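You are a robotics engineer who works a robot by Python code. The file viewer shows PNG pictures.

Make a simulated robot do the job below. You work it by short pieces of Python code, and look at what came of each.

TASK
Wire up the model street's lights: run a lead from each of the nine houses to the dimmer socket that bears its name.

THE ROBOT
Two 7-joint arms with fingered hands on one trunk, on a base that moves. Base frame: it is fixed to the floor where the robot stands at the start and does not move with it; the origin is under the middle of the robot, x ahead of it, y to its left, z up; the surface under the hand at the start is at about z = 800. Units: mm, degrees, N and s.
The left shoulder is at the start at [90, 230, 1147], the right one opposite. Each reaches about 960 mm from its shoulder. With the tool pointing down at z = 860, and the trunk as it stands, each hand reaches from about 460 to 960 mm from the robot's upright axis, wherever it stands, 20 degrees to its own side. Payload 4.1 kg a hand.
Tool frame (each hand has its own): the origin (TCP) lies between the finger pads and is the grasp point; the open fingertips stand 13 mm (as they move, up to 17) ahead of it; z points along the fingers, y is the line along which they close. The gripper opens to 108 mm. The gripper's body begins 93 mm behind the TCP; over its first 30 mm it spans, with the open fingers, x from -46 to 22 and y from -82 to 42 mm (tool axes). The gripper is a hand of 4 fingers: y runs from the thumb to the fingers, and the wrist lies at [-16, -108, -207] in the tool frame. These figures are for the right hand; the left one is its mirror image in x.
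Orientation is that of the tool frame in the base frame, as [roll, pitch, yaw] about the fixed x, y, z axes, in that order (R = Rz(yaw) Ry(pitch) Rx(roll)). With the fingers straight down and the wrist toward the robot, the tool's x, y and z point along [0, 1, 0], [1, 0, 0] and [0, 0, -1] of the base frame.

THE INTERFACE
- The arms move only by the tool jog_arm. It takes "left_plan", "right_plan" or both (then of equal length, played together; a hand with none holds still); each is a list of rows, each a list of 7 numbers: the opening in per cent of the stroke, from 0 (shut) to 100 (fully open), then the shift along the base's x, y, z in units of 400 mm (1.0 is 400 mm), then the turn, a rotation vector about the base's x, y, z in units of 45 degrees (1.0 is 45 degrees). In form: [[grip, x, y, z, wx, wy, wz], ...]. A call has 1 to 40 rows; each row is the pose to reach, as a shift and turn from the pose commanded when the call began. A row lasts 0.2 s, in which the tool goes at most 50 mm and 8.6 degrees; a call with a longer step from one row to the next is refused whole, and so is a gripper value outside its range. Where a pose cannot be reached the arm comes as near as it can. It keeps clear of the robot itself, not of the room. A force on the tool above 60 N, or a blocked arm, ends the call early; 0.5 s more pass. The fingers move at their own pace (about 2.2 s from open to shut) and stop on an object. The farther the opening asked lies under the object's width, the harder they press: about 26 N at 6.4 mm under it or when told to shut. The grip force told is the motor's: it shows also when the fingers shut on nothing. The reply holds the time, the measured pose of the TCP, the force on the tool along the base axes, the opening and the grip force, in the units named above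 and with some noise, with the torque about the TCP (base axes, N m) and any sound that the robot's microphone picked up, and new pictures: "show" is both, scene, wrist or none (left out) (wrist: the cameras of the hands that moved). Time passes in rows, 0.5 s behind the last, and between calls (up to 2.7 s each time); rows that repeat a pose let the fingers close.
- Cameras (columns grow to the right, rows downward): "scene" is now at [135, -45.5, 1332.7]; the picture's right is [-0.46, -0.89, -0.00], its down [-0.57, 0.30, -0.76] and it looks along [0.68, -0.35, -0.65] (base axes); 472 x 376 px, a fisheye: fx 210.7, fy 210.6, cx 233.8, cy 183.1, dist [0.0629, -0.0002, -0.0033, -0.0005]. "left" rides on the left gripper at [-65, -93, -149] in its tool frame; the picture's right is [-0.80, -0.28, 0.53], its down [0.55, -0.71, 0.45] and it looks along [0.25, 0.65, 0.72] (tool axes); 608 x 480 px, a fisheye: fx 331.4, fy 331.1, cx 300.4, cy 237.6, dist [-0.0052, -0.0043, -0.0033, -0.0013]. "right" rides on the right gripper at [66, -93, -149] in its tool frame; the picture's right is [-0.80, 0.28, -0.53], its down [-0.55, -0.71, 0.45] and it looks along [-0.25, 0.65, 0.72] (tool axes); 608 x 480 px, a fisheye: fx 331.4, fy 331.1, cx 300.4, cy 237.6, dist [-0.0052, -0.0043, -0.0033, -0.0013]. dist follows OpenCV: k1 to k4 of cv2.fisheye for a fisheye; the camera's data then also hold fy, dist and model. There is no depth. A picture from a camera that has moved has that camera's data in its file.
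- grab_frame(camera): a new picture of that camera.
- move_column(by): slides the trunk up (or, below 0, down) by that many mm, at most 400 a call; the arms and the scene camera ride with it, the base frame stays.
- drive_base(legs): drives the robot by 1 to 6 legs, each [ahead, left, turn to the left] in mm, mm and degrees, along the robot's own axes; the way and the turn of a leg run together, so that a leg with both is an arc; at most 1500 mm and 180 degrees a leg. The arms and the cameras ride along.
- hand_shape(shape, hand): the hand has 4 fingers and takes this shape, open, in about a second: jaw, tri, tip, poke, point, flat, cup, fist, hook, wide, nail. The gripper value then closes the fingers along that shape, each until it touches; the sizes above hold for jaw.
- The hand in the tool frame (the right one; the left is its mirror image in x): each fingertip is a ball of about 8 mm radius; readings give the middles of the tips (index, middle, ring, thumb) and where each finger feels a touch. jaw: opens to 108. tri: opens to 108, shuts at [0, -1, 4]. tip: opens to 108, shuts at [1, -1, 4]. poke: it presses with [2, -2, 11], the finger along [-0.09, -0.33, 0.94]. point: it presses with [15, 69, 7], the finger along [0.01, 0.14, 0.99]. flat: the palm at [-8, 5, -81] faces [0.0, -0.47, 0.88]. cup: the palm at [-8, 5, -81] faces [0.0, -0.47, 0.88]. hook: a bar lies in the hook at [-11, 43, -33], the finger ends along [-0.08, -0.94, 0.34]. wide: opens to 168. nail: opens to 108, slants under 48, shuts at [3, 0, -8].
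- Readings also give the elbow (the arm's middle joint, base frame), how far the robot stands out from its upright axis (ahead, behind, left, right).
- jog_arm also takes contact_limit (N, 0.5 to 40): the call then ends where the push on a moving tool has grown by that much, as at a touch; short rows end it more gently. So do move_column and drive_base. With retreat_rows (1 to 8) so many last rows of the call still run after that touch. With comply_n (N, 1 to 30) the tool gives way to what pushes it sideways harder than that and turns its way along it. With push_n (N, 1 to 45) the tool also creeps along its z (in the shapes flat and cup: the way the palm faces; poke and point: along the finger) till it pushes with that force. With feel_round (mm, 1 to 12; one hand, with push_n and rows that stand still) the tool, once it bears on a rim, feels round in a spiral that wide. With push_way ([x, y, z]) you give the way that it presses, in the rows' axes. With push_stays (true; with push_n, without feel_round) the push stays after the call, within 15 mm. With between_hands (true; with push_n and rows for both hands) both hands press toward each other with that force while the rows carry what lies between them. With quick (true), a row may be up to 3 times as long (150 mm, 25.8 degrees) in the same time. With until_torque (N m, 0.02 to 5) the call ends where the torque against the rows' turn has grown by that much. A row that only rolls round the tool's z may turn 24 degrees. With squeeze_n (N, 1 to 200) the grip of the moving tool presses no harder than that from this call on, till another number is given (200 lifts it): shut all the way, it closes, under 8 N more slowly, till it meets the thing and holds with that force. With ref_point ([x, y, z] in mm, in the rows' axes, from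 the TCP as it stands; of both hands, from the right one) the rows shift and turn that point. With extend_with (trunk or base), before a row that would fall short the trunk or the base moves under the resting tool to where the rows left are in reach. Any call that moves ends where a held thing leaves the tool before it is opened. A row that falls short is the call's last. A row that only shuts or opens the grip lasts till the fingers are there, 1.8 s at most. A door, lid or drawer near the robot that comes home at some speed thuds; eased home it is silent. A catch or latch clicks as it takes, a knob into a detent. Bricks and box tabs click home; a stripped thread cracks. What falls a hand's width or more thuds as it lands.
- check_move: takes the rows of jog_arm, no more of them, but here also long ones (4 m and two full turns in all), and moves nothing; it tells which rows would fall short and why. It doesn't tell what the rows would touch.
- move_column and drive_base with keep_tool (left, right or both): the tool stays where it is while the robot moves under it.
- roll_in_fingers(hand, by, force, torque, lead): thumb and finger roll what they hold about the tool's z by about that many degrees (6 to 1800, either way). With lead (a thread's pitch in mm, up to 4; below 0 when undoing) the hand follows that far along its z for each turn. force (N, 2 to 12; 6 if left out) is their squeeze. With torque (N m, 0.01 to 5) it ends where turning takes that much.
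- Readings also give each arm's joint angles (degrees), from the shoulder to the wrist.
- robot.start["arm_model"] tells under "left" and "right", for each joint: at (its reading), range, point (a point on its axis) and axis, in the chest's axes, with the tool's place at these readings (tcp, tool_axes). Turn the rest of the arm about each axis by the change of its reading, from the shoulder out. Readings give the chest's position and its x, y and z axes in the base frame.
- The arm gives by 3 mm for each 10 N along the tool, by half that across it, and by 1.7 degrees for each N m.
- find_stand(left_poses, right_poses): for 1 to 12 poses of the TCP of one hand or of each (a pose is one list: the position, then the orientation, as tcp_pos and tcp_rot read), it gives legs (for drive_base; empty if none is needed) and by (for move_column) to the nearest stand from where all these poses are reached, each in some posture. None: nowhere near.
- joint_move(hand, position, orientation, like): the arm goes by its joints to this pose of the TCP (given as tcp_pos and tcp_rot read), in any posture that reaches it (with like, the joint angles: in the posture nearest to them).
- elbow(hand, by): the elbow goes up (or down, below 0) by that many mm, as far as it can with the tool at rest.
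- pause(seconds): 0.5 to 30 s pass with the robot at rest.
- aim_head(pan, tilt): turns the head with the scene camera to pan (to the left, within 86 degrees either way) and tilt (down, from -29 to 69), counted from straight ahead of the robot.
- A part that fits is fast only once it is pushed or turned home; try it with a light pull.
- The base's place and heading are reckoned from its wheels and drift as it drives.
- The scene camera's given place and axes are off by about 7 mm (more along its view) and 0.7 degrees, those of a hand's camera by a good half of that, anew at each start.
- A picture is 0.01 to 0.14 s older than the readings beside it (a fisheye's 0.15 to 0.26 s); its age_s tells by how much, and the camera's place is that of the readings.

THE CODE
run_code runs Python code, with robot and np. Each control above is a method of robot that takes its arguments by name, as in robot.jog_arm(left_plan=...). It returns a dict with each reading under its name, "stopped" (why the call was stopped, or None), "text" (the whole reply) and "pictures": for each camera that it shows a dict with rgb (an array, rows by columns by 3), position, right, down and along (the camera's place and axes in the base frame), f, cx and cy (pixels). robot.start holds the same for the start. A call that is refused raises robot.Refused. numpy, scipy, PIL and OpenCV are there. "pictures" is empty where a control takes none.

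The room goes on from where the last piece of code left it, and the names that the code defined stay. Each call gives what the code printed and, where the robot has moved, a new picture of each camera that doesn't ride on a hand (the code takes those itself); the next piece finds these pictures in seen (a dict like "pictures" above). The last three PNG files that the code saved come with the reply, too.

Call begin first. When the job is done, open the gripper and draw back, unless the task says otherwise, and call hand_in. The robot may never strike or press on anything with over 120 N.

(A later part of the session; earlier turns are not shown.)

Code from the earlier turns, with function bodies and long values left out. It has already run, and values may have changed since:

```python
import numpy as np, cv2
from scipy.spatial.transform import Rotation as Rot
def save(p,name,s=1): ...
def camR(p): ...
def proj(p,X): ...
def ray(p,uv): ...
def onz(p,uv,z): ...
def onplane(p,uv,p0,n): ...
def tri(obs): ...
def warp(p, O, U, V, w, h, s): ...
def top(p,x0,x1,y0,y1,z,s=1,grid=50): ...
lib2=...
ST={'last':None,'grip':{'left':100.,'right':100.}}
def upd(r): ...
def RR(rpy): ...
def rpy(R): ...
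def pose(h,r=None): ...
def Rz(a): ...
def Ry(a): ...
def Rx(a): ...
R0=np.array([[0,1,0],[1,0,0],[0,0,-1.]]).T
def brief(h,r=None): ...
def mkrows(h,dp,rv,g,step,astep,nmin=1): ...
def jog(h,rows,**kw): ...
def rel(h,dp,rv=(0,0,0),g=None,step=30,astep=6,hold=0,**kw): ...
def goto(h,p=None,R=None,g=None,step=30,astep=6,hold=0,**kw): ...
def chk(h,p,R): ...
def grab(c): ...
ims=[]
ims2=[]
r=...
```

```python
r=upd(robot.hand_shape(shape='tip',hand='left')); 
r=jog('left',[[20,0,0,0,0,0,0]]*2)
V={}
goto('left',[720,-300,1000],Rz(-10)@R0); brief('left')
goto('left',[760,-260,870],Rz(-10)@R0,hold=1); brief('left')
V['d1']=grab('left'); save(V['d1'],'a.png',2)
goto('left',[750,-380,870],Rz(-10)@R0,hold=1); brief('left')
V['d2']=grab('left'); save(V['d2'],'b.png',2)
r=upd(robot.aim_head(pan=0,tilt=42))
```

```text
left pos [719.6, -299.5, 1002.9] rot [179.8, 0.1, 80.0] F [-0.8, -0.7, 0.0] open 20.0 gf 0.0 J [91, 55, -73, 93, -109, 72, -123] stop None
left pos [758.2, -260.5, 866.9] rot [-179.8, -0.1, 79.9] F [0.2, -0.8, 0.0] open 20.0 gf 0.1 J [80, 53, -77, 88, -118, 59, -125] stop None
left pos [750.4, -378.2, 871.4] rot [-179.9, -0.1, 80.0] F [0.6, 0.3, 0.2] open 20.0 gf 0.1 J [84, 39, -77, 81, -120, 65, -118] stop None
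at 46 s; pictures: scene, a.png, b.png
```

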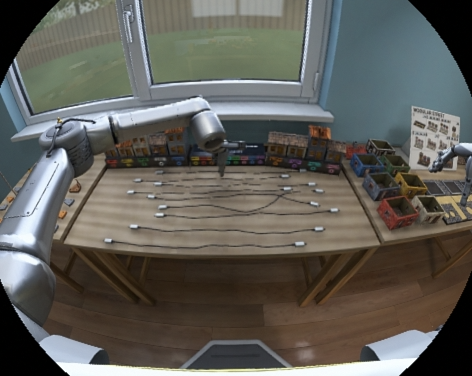

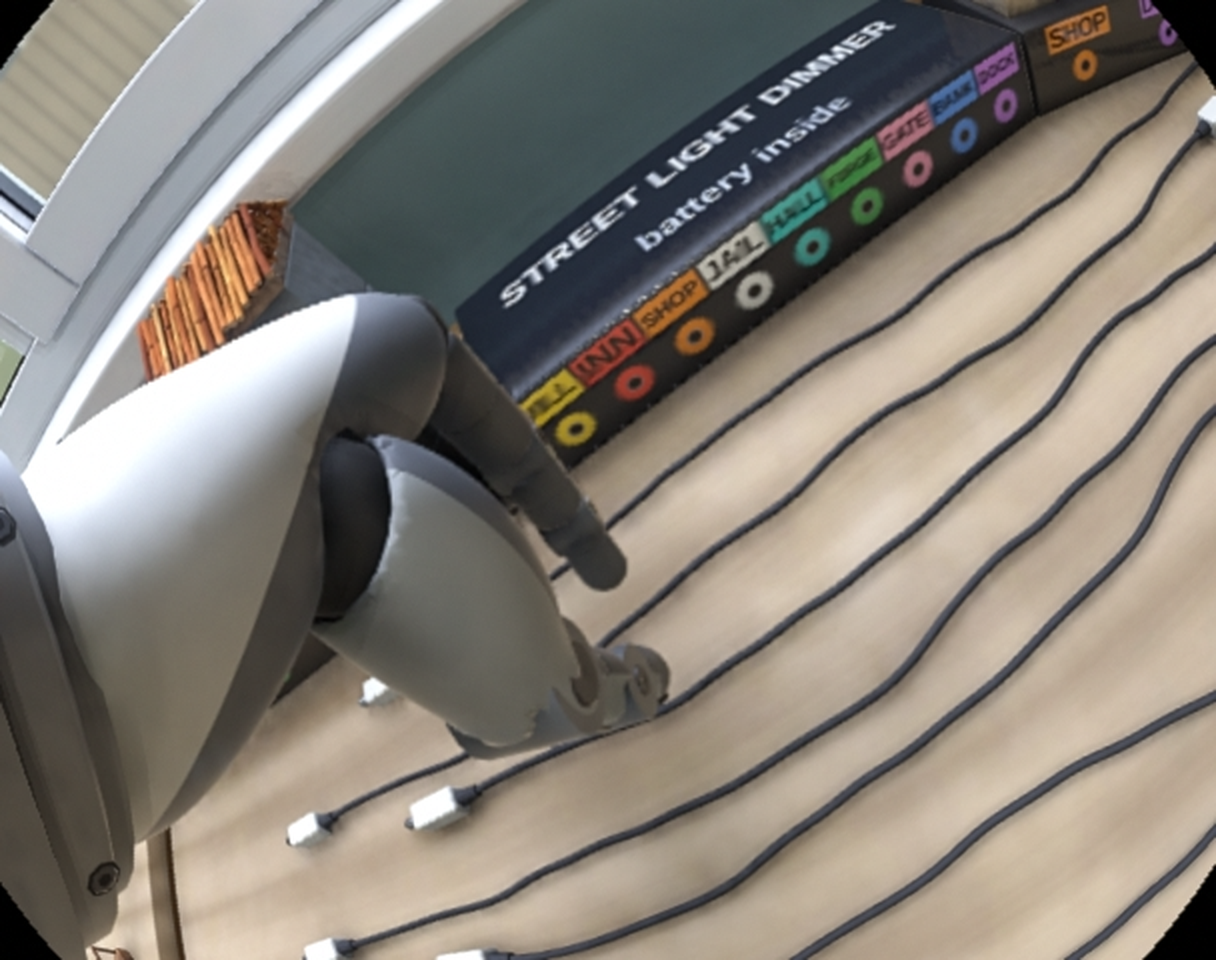

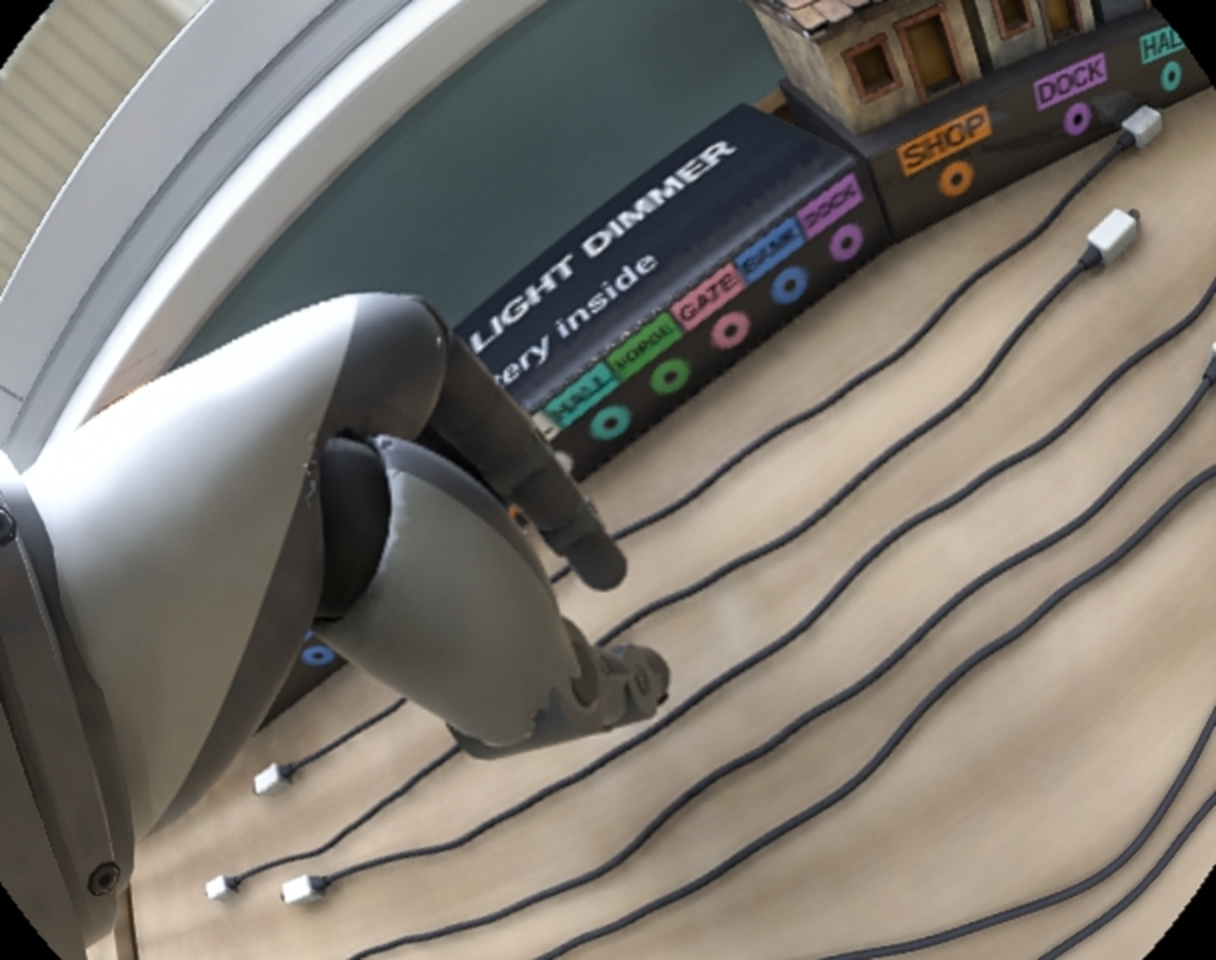

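```python
def settle(h,t=0.6):
    return upd(robot.pause(seconds=t))
def view(h,name,p,R):
    goto(h,p,R); settle(h); V[name]=grab(h); V[name]['hand']=h; brief(h); return V[name]
V['d1']['hand']=V['d2']['hand']='left'
view('left','r1',[680,-560,880],Rz(-20)@R0)
view('left','d3',[700,-300,900],Rz(10)@R0)
view('left','l1',[790,-50,880],Rz(-5)@R0)
view('left','l2',[800,140,880],Rz(-5)@R0)
save(V['r1'],'a.png',2);save(V['l1'],'b.png',2);save(V['l2'],'c.png',2)
```

```text
left pos [679.0, -560.8, 879.1] rot [-179.8, 0.2, 70.5] F [0.5, -0.7, 0.0] open 20.0 gf 0.0 J [91, 18, -77, 72, -121, 68, -115] stop None
left pos [700.8, -298.9, 900.8] rot [179.9, -0.3, 99.3] F [-0.6, 1.2, -0.8] open 20.0 gf 0.1 J [87, 48, -78, 97, -122, 80, -94] stop None
left pos [792.5, -52.5, 880.1] rot [179.8, 0.1, 85.5] F [-0.6, 0.6, 0.2] open 20.0 gf 0.0 J [73, 71, -77, 80, -104, 48, -146] stop None
left pos [795.4, 76.3, 879.7] rot [179.9, -0.1, 85.5] F [0.0, 0.7, 0.4] open 20.0 gf 0.1 J [62, 77, -68, 69, -90, 44, -172] stop None
at 57 s; pictures: scene, a.png, b.png, c.png
```

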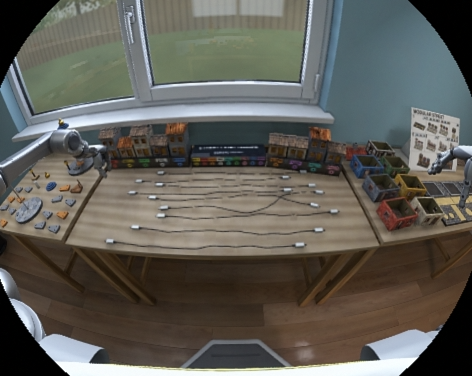

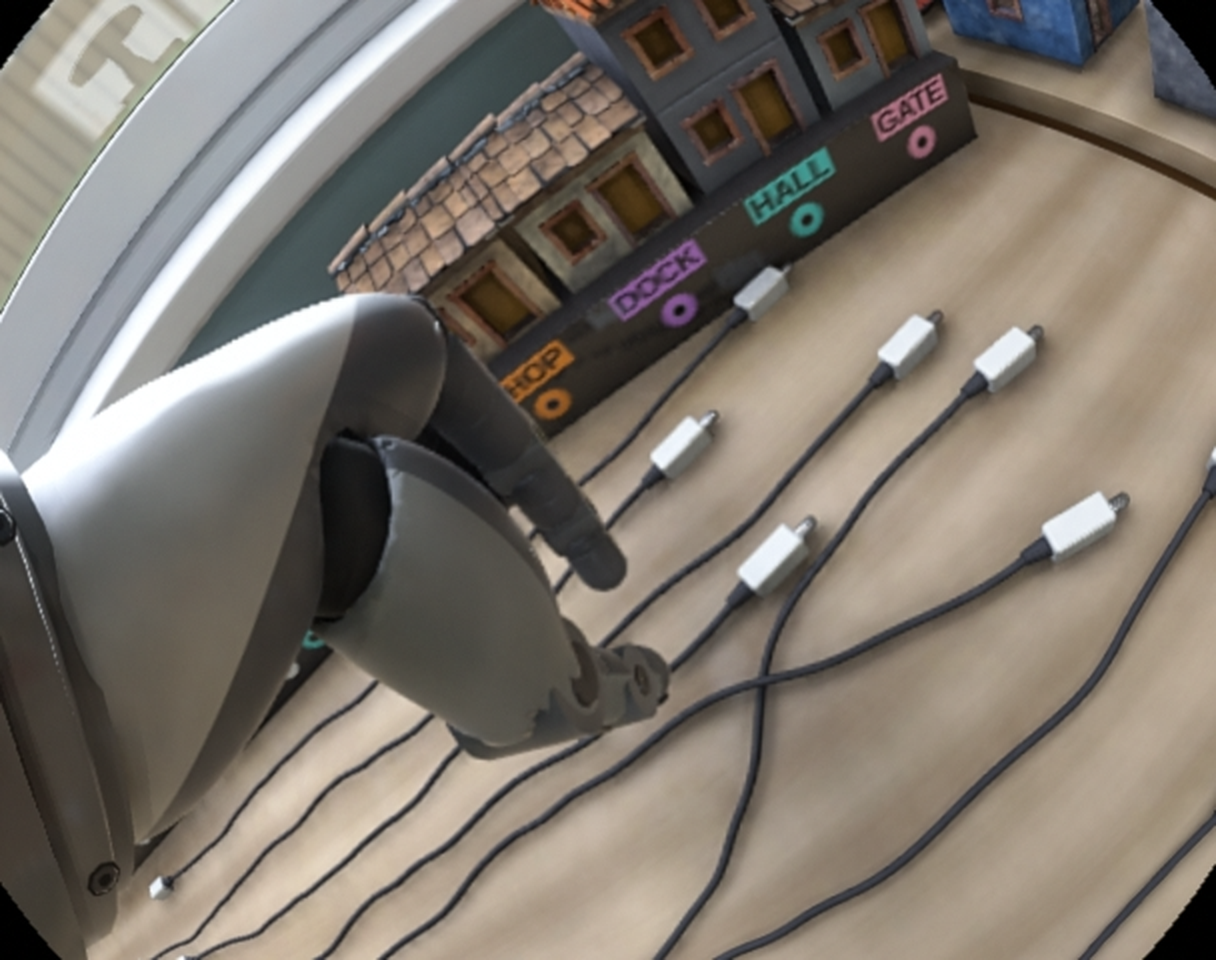

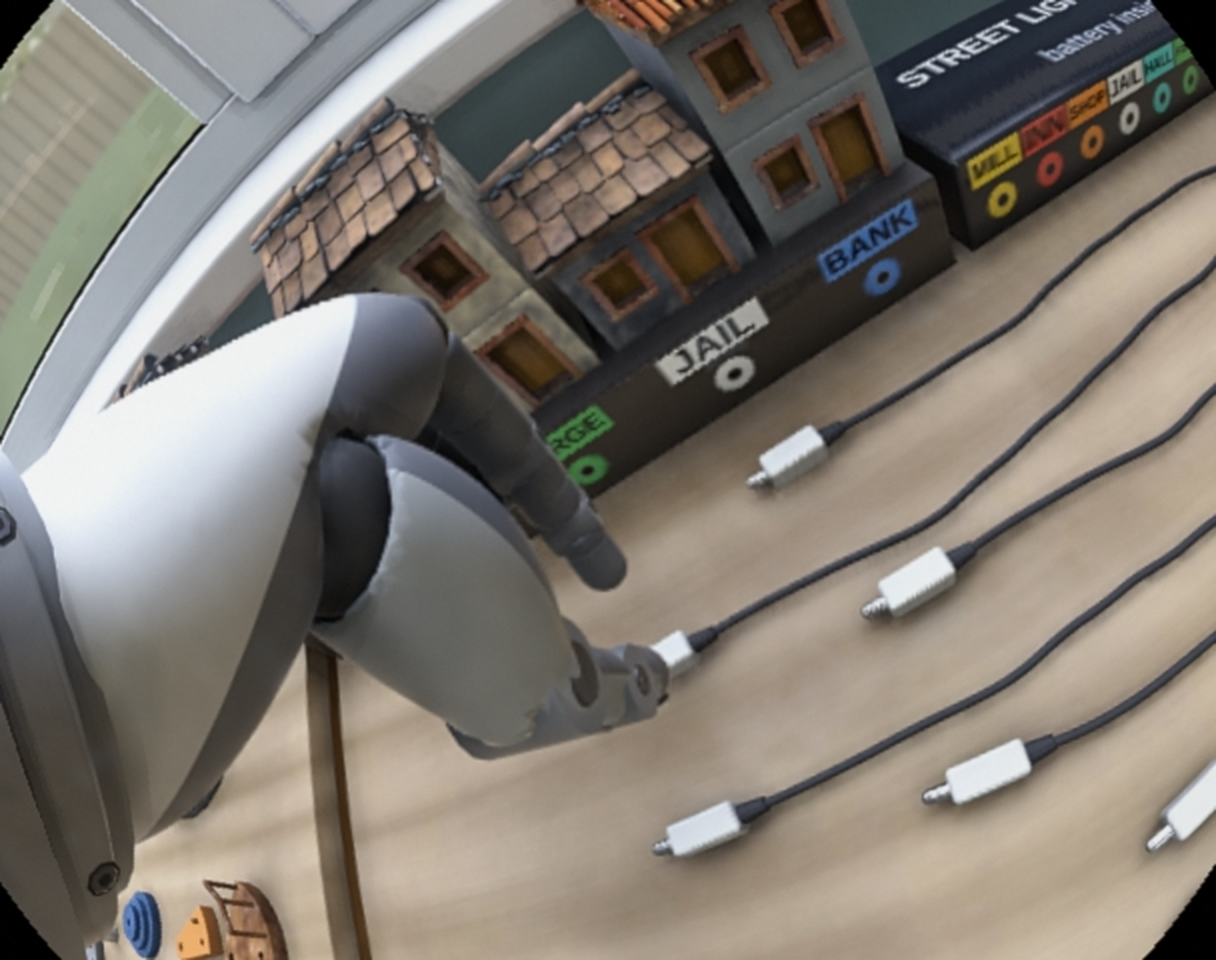

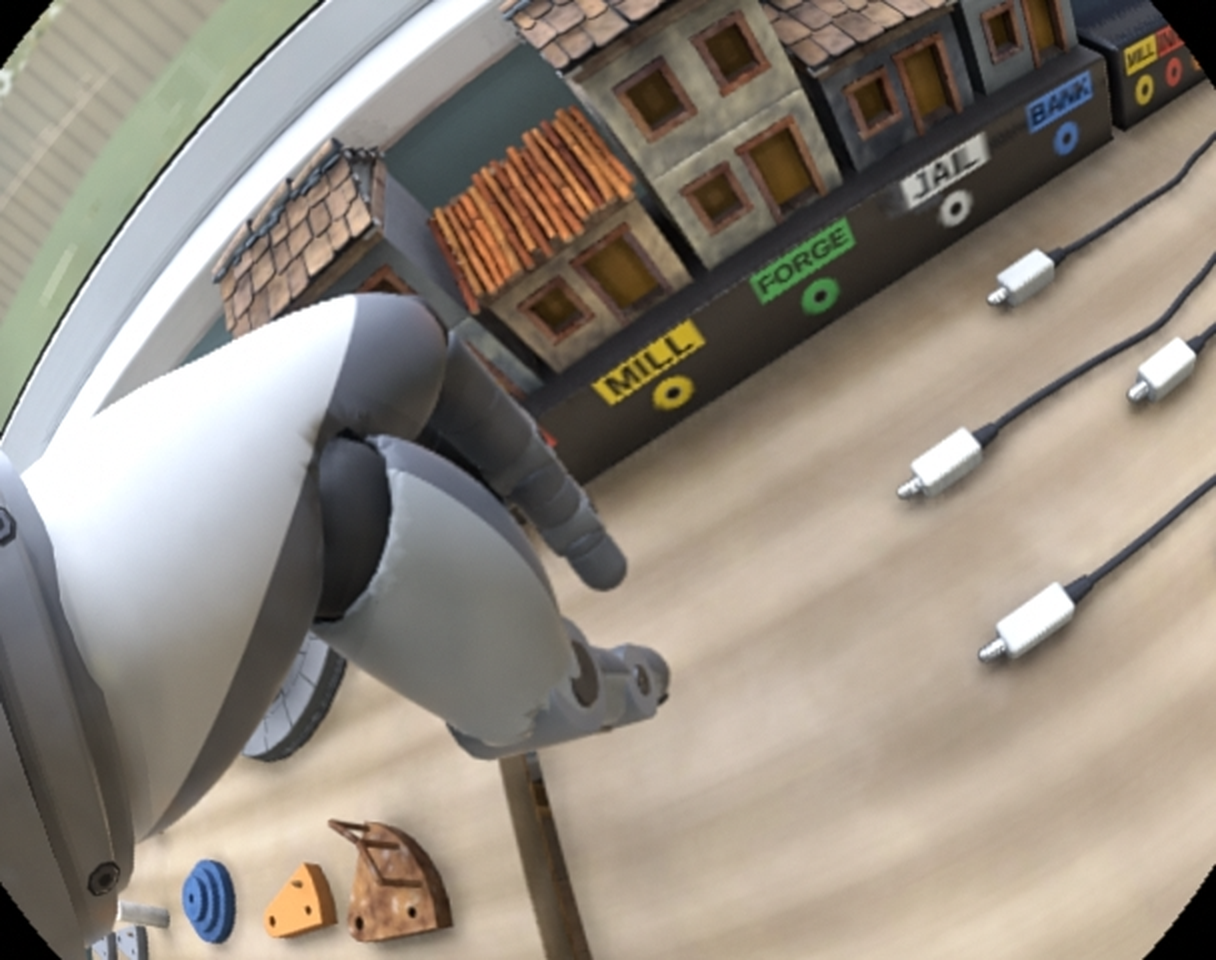

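```python
man={'d1':dict(MILL=(575,428),INN=(634,382),SHOP=(694,336),JAIL=(754,290),HALL=(812,246),FORGE=(866,205),GATE=(917,168),BANK=(964,134),DOCK=(1006,104),hSHOP=(1085,65)),
'd2':dict(HALL=(610,422),FORGE=(670,376),GATE=(730,329),BANK=(789,285),DOCK=(846,242),hSHOP=(956,178),hDOCK=(1077,118),hHALL=(1171,75)),
'r1':dict(hSHOP=(552,404),hDOCK=(679,309),hHALL=(806,218),hGATE=(921,141)),
'l1':dict(hFORGE=(587,469),hJAIL=(734,373),hBANK=(881,277),MILL=(1001,199),INN=(1049,168),SHOP=(1091,141),JAIL=(1129,118),HALL=(1162,97),FORGE=(1191,79)),
'l2':dict(hMILL=(673,392),hFORGE=(819,296),hJAIL=(955,208),hBANK=(1065,137),MILL=(1144,89),INN=(1174,71))}
names=sorted({n for m in man.values() for n in m})
for n in names:
    obs=[(V[k],(np.array(m[n])+.5)/2-.5) for k,m in man.items() if n in m]
    if len(obs)>1:
        X,e=tri(obs); print(n,X.round(1),np.round(e,1))
for k in V:
    p=V[k];t,R=p['tcp']; print(k,(R.T@(p['position']-t)).round(1),(camR(p)@R).round(3).tolist())
lib3=r'''
AM=robot.start['arm_model']
def fk(h,q,full=False):
    m=AM[h]; R=np.eye(3); t=np.zeros(3); pts=[];axs=[]
    for i in range(7):
        a=np.array(m['axis'][i]);a=a/np.linalg.norm(a);p=np.array(m['point'][i])
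        pts.append(R@p+t);axs.append(R@a)
        Ri=Rot.from_rotvec(a*np.radians(q[i]-m['at'][i])).as_matrix()
        t=R@(p-Ri@p)+t;R=R@Ri
    T=np.array(m['tool_axes']).T
    if full: return R@np.array(m['tcp'])+t,R@T,np.array(pts),np.array(axs)
    return R@np.array(m['tcp'])+t,R@T
def ik(h,p,R,q0,it=80):
    lo,hi=np.array(AM[h]['range']).T; q=np.array(q0,float); mid=(lo+hi)/2; hw=(hi-lo)/2
    for k in range(it):
        t,Rt,pts,axs=fk(h,q,True)
        e=np.r_[(p-t)/300,Rot.from_matrix(R@Rt.T).as_rotvec()]
        J=np.vstack([np.cross(axs,t-pts).T/300,axs.T])
        Jp=J.T@np.linalg.inv(J@J.T+2e-3*np.eye(6))
        dq=Jp@e
        if k<it-15: dq+=(np.eye(7)-Jp@J)@(-0.3*((q-mid)/hw)**5)
        m=np.abs(dq).max()
        if m>.3: dq*=.3/m
        q=np.clip(q+np.degrees(dq),lo,hi)
    t,Rt,pts,axs=fk(h,q,True)
    err=np.linalg.norm(p-t)+3*np.degrees(np.linalg.norm(Rot.from_matrix(R@Rt.T).as_rotvec()))
    return q,err,np.minimum(q-lo,hi-q).min(),pts
def chest(r=None):
    r=r or ST['last']; return np.array(r['chest position']),np.array(r['chest axes']).T
def gripR(h,yaw,tilt):
    # plug points along heading yaw (deg); index side ahead; fingers lean forward by tilt
    x=np.array([1.,0,0]) if h=='right' else np.array([-1.,0,0]); z=np.array([0,0,-1.])
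    return Rz(yaw)@Ry(-tilt)@np.array([x,np.cross(z,x),z]).T
'''
open('lib3.py','w').write(lib3); exec(lib3)
c,C=chest(); t,R=fk('left',ST['last']['left_joint angles']); print(C@t+c,pose('left')[0],ST['last']['left_elbow'],c)
print(gripR('left',0,30).round(2))
```

```text
BANK [ 845.3 -505.1  820.6] [0.4 0.5]
DOCK [ 841.5 -537.7  820.7] [0.4 0.4]
FORGE [ 852.3 -439.9  820.1] [1.4 0.3 1.2]
GATE [ 850.3 -473.2  819.4] [0.3 0.4]
HALL [ 856.3 -407.4  819.8] [1.  0.3 1.1]
INN [ 868.3 -309.1  819.1] [0.9 1.2 0.5]
JAIL [ 860.  -374.5  819.6] [1.2 1. ]
MILL [ 872.2 -276.   819. ] [1.  1.4 0.5]
SHOP [ 863.7 -341.6  819.9] [0.8 0.8]
hBANK [ 881.3 -205.8  817.3] [1.1 1. ]
hDOCK [ 802.5 -671.6  820.9] [1.1 1.1]
hFORGE [897.6 -49.2 818.1] [0.5 0.5]
hHALL [ 778.7 -745.1  820.9] [1.1 1.2]
hJAIL [ 889.1 -127.6  817.8] [0.7 0.7]
hSHOP [ 826.5 -597.7  820.5] [0.7 1.  1.4]
d1 [ -66.3  -94.3 -147.9] [[-0.798, -0.281, 0.534], [0.549, -0.704, 0.45], [0.25, 0.652, 0.716]]
d2 [ -66.3  -93.2 -147.7] [[-0.798, -0.283, 0.532], [0.549, -0.706, 0.448], [0.249, 0.649, 0.719]]
r1 [ -66.5  -91.7 -148.8] [[-0.796, -0.284, 0.534], [0.551, -0.705, 0.446], [0.25, 0.649, 0.718]]
d3 [ -67.2  -92.1 -149.2] [[-0.798, -0.282, 0.532], [0.547, -0.708, 0.446], [0.251, 0.648, 0.719]]
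l1 [ -66.9  -95.5 -148.7] [[-0.797, -0.284, 0.533], [0.551, -0.705, 0.447], [0.249, 0.65, 0.718]]
l2 [ -65.1  -92.4 -148.6] [[-0.799, -0.284, 0.53], [0.549, -0.705, 0.449], [0.246, 0.65, 0.719]]
[792.84291166  78.25488894 881.04865333] [795.4  76.3 879.7] [370.9, 194.1, 1144.9] [  35.8 -344.7 1126.1]
[[-0.87  0.    0.5 ]
 [ 0.    1.    0.  ]
 [-0.5   0.   -0.87]]
at 57 s; pictures: none, as the robot has not moved
```

```python
for i in range(4):
    r=settle('left',0.5); g=robot.grab_frame(camera='left'); p=g['pictures']['left']; t,R=pose('left')
    print(t,r['left_tcp_rot'],p['position'],(R.T@(p['position']-t)).round(1),r['chest position'],r['robot x, y, heading'])
print(g['text'],g['taken'])
rng=np.random.default_rng(0)
def sols(h,p,R,c,C,n=14):
    lo,hi=np.array(AM[h]['range']).T; out=[]
    for i in range(n):
        q,e,m,pts=ik(h,C.T@(np.array(p)-c),C.T@R,lo+(hi-lo)*(.15+.7*rng.random(7)))
        if e<1.5: out.append((m,q,C@pts[3]+c))
    out.sort(key=lambda a:-a[0]); return out
c0=np.array([0,0,1120.]);C0=np.eye(3)
for nm,yaw in [('pick',-90),('ins',0)]:
    for x in ([450,600,750] if nm=='pick' else [650,750,820]):
        for y in [-200,0,200,400]:
            s=sols('left',[x,y,815],gripR('left',yaw,30),c0,C0,8)
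            print(nm,x,y,len(s),[(int(a[0]),a[1].round().astype(int).tolist(),int(a[2][2])) for a in s[:2]])
```

```text
[795.5  76.3 879.7] [179.9, 0.0, 85.5] [ 697.9   18.3 1028. ] [ -65.5  -92.5 -148.5] [35.8, -344.7, 1126.1] [33.6, -342.5, -5.3]
[795.5  76.2 879.7] [179.9, 0.0, 85.5] [ 697.9   18.3 1028. ] [ -65.4  -92.5 -148.5] [35.8, -344.6, 1126.1] [33.6, -342.5, -5.3]
[795.5  76.3 879.7] [179.9, 0.0, 85.5] [ 697.9   18.3 1028. ] [ -65.5  -92.5 -148.5] [35.8, -344.6, 1126.1] [33.6, -342.5, -5.3]
[795.5  76.3 879.7] [179.9, 0.0, 85.5] [ 697.9   18.3 1028. ] [ -65.5  -92.5 -148.5] [35.8, -344.6, 1126.1] [33.6, -342.5, -5.3]
taken 
pick 450 -200 4 [(21, [99, 13, -98, 109, -143, 65, -31], 1183), (21, [98, 13, -97, 109, -143, 66, -33], 1173)]
pick 450 0 4 [(10, [50, 45, -59, 133, -150, 75, -79], 968), (5, [17, 20, -49, 139, 5, -91, 75], 773)]
pick 450 200 4 [(13, [15, 72, -27, 131, -128, 49, -112], 1001), (13, [16, 73, -28, 131, -128, 48, -111], 1006)]
pick 450 400 6 [(19, [-8, 102, -37, 124, 16, -2, 102], 1177), (19, [-8, 102, -36, 125, 20, -2, 99], 1177)]
pick 600 -200 6 [(34, [55, 11, -67, 97, 18, -72, 101], 910), (33, [53, 10, -65, 97, 16, -73, 98], 899)]
pick 600 0 7 [(26, [67, 47, -72, 106, -137, 51, -84], 1062), (26, [64, 46, -68, 106, -137, 53, -88], 1041)]
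pick 600 200 8 [(39, [49, 70, -60, 105, -114, 35, -118], 1065), (39, [56, 72, -70, 105, -115, 30, -114], 1095)]
pick 600 400 7 [(35, [11, 47, 4, 109, 65, -72, 27], 871), (34, [11, 53, -2, 109, 68, -65, 30], 899)]
pick 750 -200 6 [(34, [88, 11, -94, 46, -102, 30, -103], 1104), (30, [67, 7, -66, 66, 33, -51, 89], 977)]
pick 750 0 7 [(57, [79, 38, -88, 70, -106, 28, -110], 1105), (56, [80, 38, -90, 70, -106, 27, -109], 1111)]
pick 750 200 8 [(51, [40, 41, -33, 92, 52, -58, 49], 920), (51, [41, 43, -36, 92, 53, -55, 51], 932)]
pick 750 400 7 [(65, [46, 63, -45, 78, 90, -43, 23], 1028), (31, [75, 68, -115, 67, 8, 23, 133], 1140)]
ins 650 -200 0 []
ins 650 0 8 [(26, [102, 11, -112, 70, -100, 88, 0], 1187), (0, [38, -22, -23, 72, -50, -110, 124], 849)]
ins 650 200 8 [(29, [97, 38, -112, 93, -114, 85, 1], 1206), (29, [97, 38, -112, 93, -115, 85, 1], 1206)]
ins 650 400 4 [(33, [84, 66, -102, 99, -130, 80, -16], 1182), (19, [28, -3, 13, 99, -42, -91, 82], 793)]
ins 750 -200 0 []
ins 750 0 5 [(6, [55, -17, -20, 48, -35, -102, 133], 918), (6, [55, -17, -20, 48, -35, -102, 133], 918)]
ins 750 200 5 [(34, [93, 33, -108, 71, -115, 80, -16], 1175), (34, [93, 33, -108, 71, -115, 80, -16], 1175)]
ins 750 400 7 [(39, [85, 56, -103, 76, -125, 72, -27], 1169), (39, [85, 56, -103, 76, -125, 72, -27], 1168)]
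ins 820 -200 0 []
ins 820 0 5 [(14, [77, -9, -67, 22, 27, -89, 150], 1022), (13, [77, -9, -67, 21, 26, -89, 150], 1022)]
ins 820 200 7 [(39, [90, 27, -106, 50, -114, 76, -29], 1143), (39, [90, 27, -105, 50, -114, 76, -29], 1142)]
ins 820 400 6 [(44, [84, 47, -102, 55, -120, 66, -38], 1145), (27, [49, 4, 16, 57, -40, -77, 98], 893)]
at 59 s; pictures: scene
```

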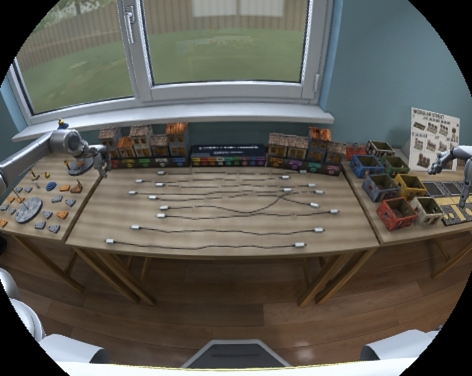

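```python
DIM=['MILL','INN','SHOP','JAIL','HALL','FORGE','GATE','BANK','DOCK']
HL=['hINN','hMILL','hFORGE','hJAIL','hBANK']; HR=['hSHOP','hDOCK','hHALL','hGATE']
S={}
for n in names:
    obs=[(V[k],(np.array(m[n])+.5)/2-.5) for k,m in man.items() if n in m]
    if len(obs)>1: S[n]=tri(obs)[0]
S['hMILL']=2*S['hFORGE']-S['hJAIL'];S['hINN']=2*S['hMILL']-S['hFORGE'];S['hGATE']=2*S['hHALL']-S['hDOCK']
def yawof(S,n):
    g=DIM if n in DIM else HL if n in HL else HR
    d=S[g[0]]-S[g[-1]]; return np.degrees(np.arctan2(-d[0],d[1]))
print([yawof(S,n) for n in ['MILL','hINN','hSHOP']])
def face(p,c,yaw,w,h,s):
    U=Rz(yaw)@[0,-1,0];Vv=np.array([0,0,-1.])
    return warp(p,c-U*w/2-Vv*h/2,U,Vv,w,h,s)
a=face(V['d1'],S['SHOP']+[0,0,5],yawof(S,'SHOP'),200,60,6)
b=face(V['l2'],S['hMILL']+[-4,-40,5],yawof(S,'hMILL'),200,60,6)
c=face(V['r1'],S['hDOCK']+[-12,-37,5],yawof(S,'hDOCK'),200,60,6)
save(np.vstack([a,b,c]),'a.png')
save(top(V['l1'],690,900,-190,10,806,5,10),'b.png')
```

```text
[np.float64(-6.684752123534268), np.float64(-6.091858957370616), np.float64(-17.965042178770265)]
at 59 s; pictures: a.png, b.png
```

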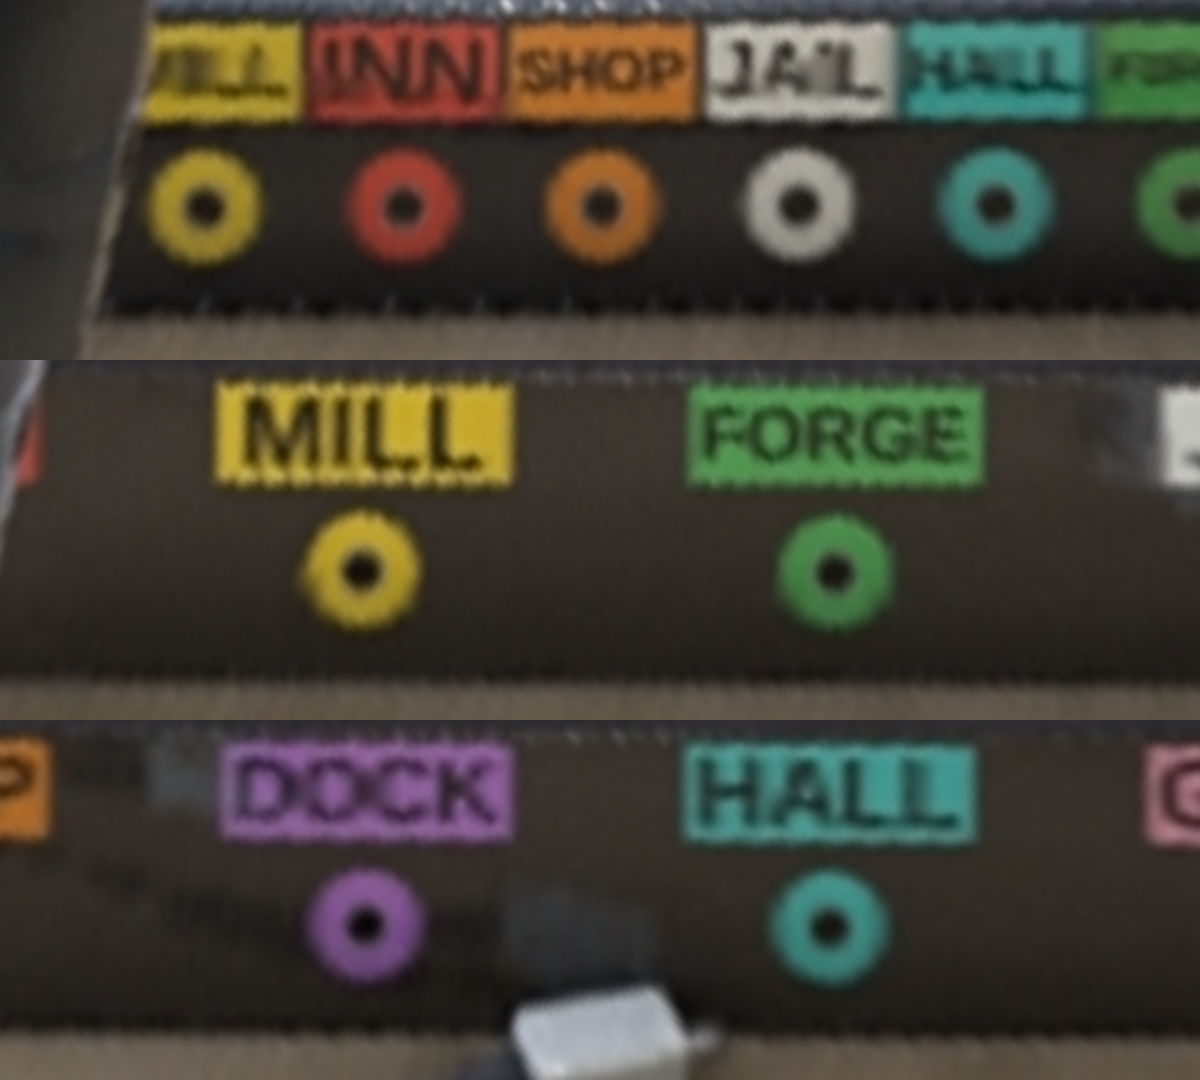

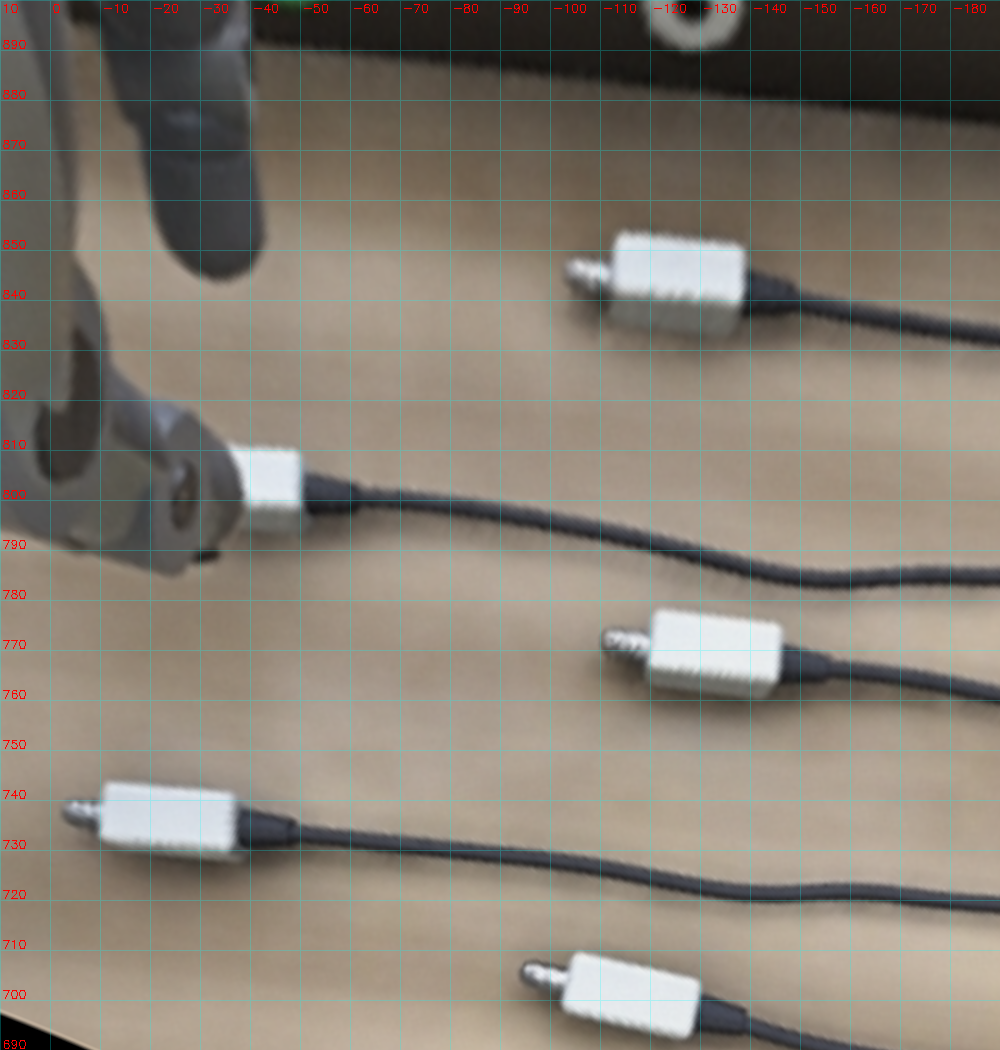

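```python
lib4=r'''
def settle(h,t=0.7,n=6):
    a=pose(h)[0]
    for i in range(n):
        r=upd(robot.pause(seconds=t if i==0 else .5)); b=pose(h)[0]
        if np.linalg.norm(a-b)<0.25: break
        a=b
    return r
def shot(h,name=None):
    settle(h); p=grab(h); p['hand']=h; p['base']=ST['last']['robot x, y, heading']; p['J']=ST['last'][h+'_joint angles']
    if name: V[name]=p
    return p
def view(h,name,p,R):
    goto(h,p,R); shot(h,name); brief(h); return V[name]
def face(p,c,yaw,w,h,s):
    U=Rz(yaw)@[0,-1,0];Vv=np.array([0,0,-1.])
    return warp(p,c-U*w/2-Vv*h/2,U,Vv,w,h,s)
def ring(p,c,yaw,win=8,s=4):
    W=2*(win+12.5); im=face(p,c,yaw,W,W,s).astype(np.float32)
    g=im.max(2); n=int(12*s); yy,xx=np.mgrid[-n:n+1,-n:n+1]/s; rr=np.hypot(xx,yy)
    T=((rr>3.2)&(rr<9.4)).astype(np.float32); T=cv2.GaussianBlur(T,(0,0),.7*s)
    M=(rr<12).astype(np.float32)
    res=cv2.matchTemplate(g,T,cv2.TM_CCOEFF_NORMED,mask=M); res=np.nan_to_num(res,nan=0,posinf=0,neginf=0)
    j,i=np.unravel_index(res.argmax(),res.shape); sc=res[j,i]
    if not(0<i<res.shape[1]-1 and 0<j<res.shape[0]-1): return None,None,0
    di=.5*(res[j,i-1]-res[j,i+1])/(res[j,i-1]-2*sc+res[j,i+1]-1e-9); dj=.5*(res[j-1,i]-res[j+1,i])/(res[j-1,i]-2*sc+res[j+1,i]-1e-9)
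    X=c+(Rz(yaw)@[0,-1,0])*((i+di+n)/s-W/2)+np.array([0,0,-1.])*((j+dj+n)/s-W/2)
    return X,proj(p,X),float(sc)
'''
open('lib4.py','w').write(lib4); exec(lib4)
goto('left',[720,-30,930],Rz(-5)@R0)
view('left','l3',[760,-40,880],gripR('left',-75,30))
view('left','l4',[780,-30,880],gripR('left',-40,30))
view('left','l5',[800,-30,880],gripR('left',-6,30))
save(V['l3'],'a.png',1.5);save(V['l5'],'b.png',2)
for k in ['l3','l4','l5']:
    print(k,[(n,round(ring(V[k],S[n],yawof(S,n))[2],2)) for n in S])
```

```text
left pos [761.7, -37.4, 879.0] rot [179.8, 30.1, 104.7] F [0.3, -0.1, -0.1] open 20.0 gf 0.0 J [55, 80, -64, 87, -97, 31, -126] stop None
left pos [778.0, -30.0, 880.5] rot [179.8, 30.3, 140.0] F [-0.7, 0.4, -0.7] open 20.1 gf 0.2 J [63, 75, -64, 97, -133, 62, -65] stop None
left pos [800.4, -30.7, 880.0] rot [-179.8, 30.0, 174.1] F [0.0, 0.1, -0.3] open 20.1 gf 0.0 J [68, 61, -64, 88, -139, 93, -41] stop None
l3 [('BANK', 0), ('DOCK', 0), ('FORGE', 0.0), ('GATE', 0), ('HALL', 0.87), ('INN', 0.95), ('JAIL', 0.97), ('MILL', 0.96), ('SHOP', 0.96), ('hBANK', 0.96), ('hDOCK', 0), ('hFORGE', 0.96), ('hHALL', 0), ('hJAIL', 0.94), ('hSHOP', 0), ('hMILL', 0), ('hINN', 0), ('hGATE', 0)]
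l4 [('BANK', 0), ('DOCK', 0), ('FORGE', 0), ('GATE', 0), ('HALL', 0), ('INN', 0.0), ('JAIL', 0), ('MILL', 0.52), ('SHOP', 0), ('hBANK', 0.96), ('hDOCK', 0), ('hFORGE', 0.96), ('hHALL', 0), ('hJAIL', 0.95), ('hSHOP', 0), ('hMILL', 0.95), ('hINN', 0.92), ('hGATE', 0)]
l5 [('BANK', 0), ('DOCK', 0), ('FORGE', 0), ('GATE', 0), ('HALL', 0), ('INN', 0), ('JAIL', 0), ('MILL', 0), ('SHOP', 0), ('hBANK', 0.05), ('hDOCK', 0), ('hFORGE', 0.94), ('hHALL', 0), ('hJAIL', 0.94), ('hSHOP', 0), ('hMILL', 0.94), ('hINN', 0.83), ('hGATE', 0)]
at 69 s; pictures: scene, a.png, b.png
```

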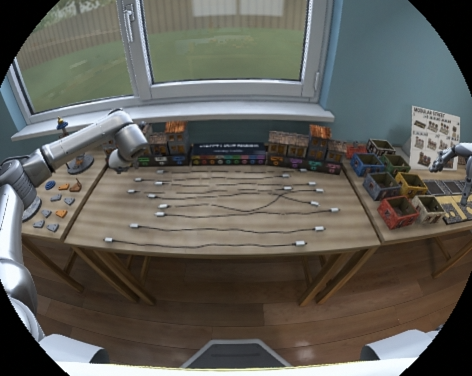

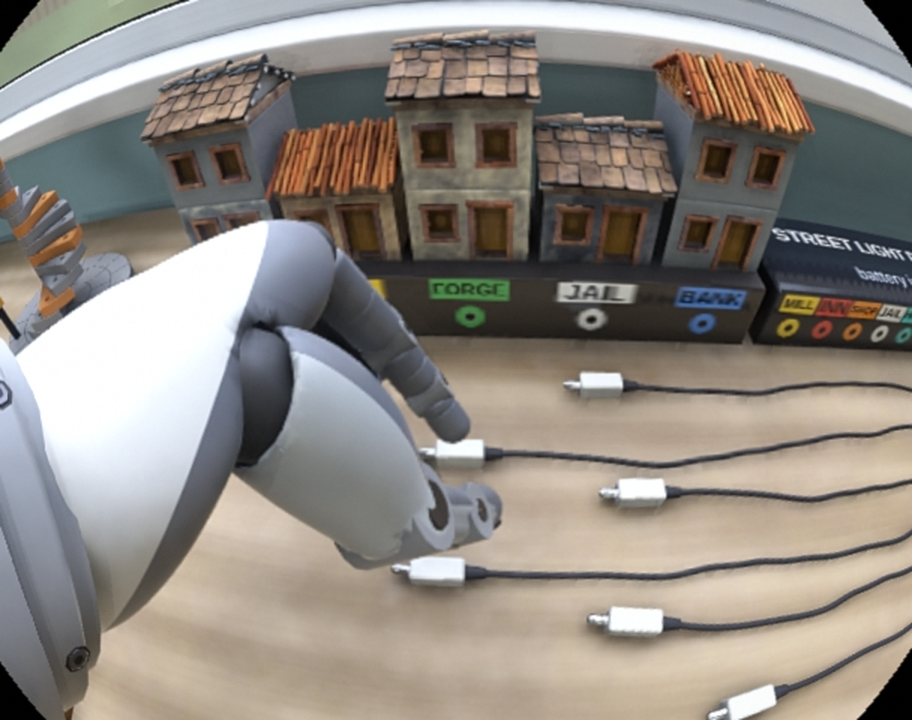

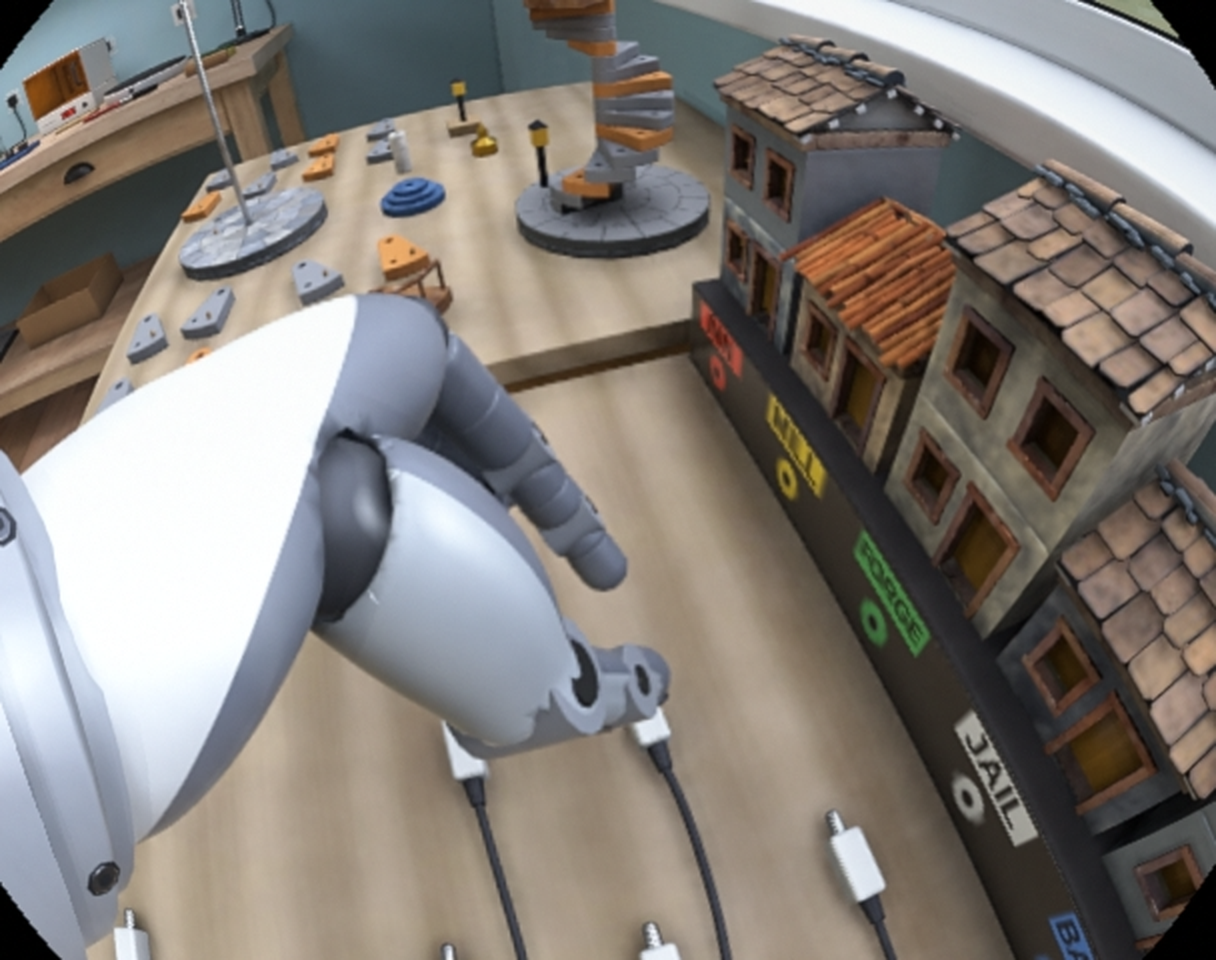

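```python
view('left','l6',[720,-100,900],gripR('left',-96,30))
view('left','l7',[760,20,930],gripR('left',-60,10))
r=upd(robot.hand_shape(shape='tip',hand='right')); r=jog('right',[[20,0,0,0,0,0,0]]*2)
print(chk('right',[640,-740,1000],gripR('right',80,10))['text'])
goto('right',[640,-740,1000],gripR('right',80,10)); brief('right'); print(ST['last']['right_elbow'])
view('right','R1',[690,-700,890],gripR('right',72,30))
view('right','R2',[730,-540,880],gripR('right',84,30))
view('right','R3',[730,-620,880],gripR('right',40,30))
view('right','R4',[720,-660,880],gripR('right',-10,30))
save(V['R1'],'a.png',1.5);save(V['R2'],'b.png',1.5);save(V['R4'],'c.png',1.5)
```

```text
left pos [720.2, -99.8, 901.1] rot [179.7, 30.0, 84.0] F [-0.5, 0.3, -0.3] open 20.1 gf 0.1 J [54, 79, -62, 90, -75, 34, -157] stop None
left pos [760.8, 18.5, 928.2] rot [-179.9, 9.9, 120.3] F [0.6, 0.5, -0.1] open 20.1 gf 0.0 J [74, 81, -73, 89, -112, 61, -108] stop None
every row is in reach
right fingertips at the last pose, as now bent (base frame): [[657.0, -741.0, 998.0], [633.0, -755.0, 1049.0], [626.0, -774.0, 1055.0], [620.0, -736.0, 998.0]]
right pos [641.2, -739.2, 1001.3] rot [179.9, -10.0, 80.1] F [0.3, -0.6, 0.5] open 21.3 gf 0.1 J [-45, 141, 32, 115, 79, -24, 77] stop None
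[219.0, -856.3, 1347.8]
right pos [678.0, -710.2, 916.3] rot [-179.9, -25.0, 74.0] F [-0.4, 0.0, 0.1] open 21.3 gf 0.0 J [-66, 144, 34, 102, 15, -4, 146] stop None
right pos [681.0, -701.6, 914.2] rot [-179.9, -25.0, 74.4] F [-0.3, -0.2, -0.1] open 21.3 gf 0.0 J [-66, 146, 33, 99, 5, -3, 157] stop None
right pos [681.4, -701.2, 914.9] rot [-179.7, -25.0, 73.9] F [-0.2, 0.5, 0.5] open 21.3 gf 0.1 J [-66, 146, 33, 100, 6, -3, 157] stop None
right pos [683.6, -698.7, 913.6] rot [-180.0, -25.4, 67.5] F [-0.1, -0.2, -0.3] open 21.3 gf 0.0 J [-65, 147, 33, 104, 18, -12, 151] stop None
at 92 s; pictures: scene, a.png, b.png, c.png
```

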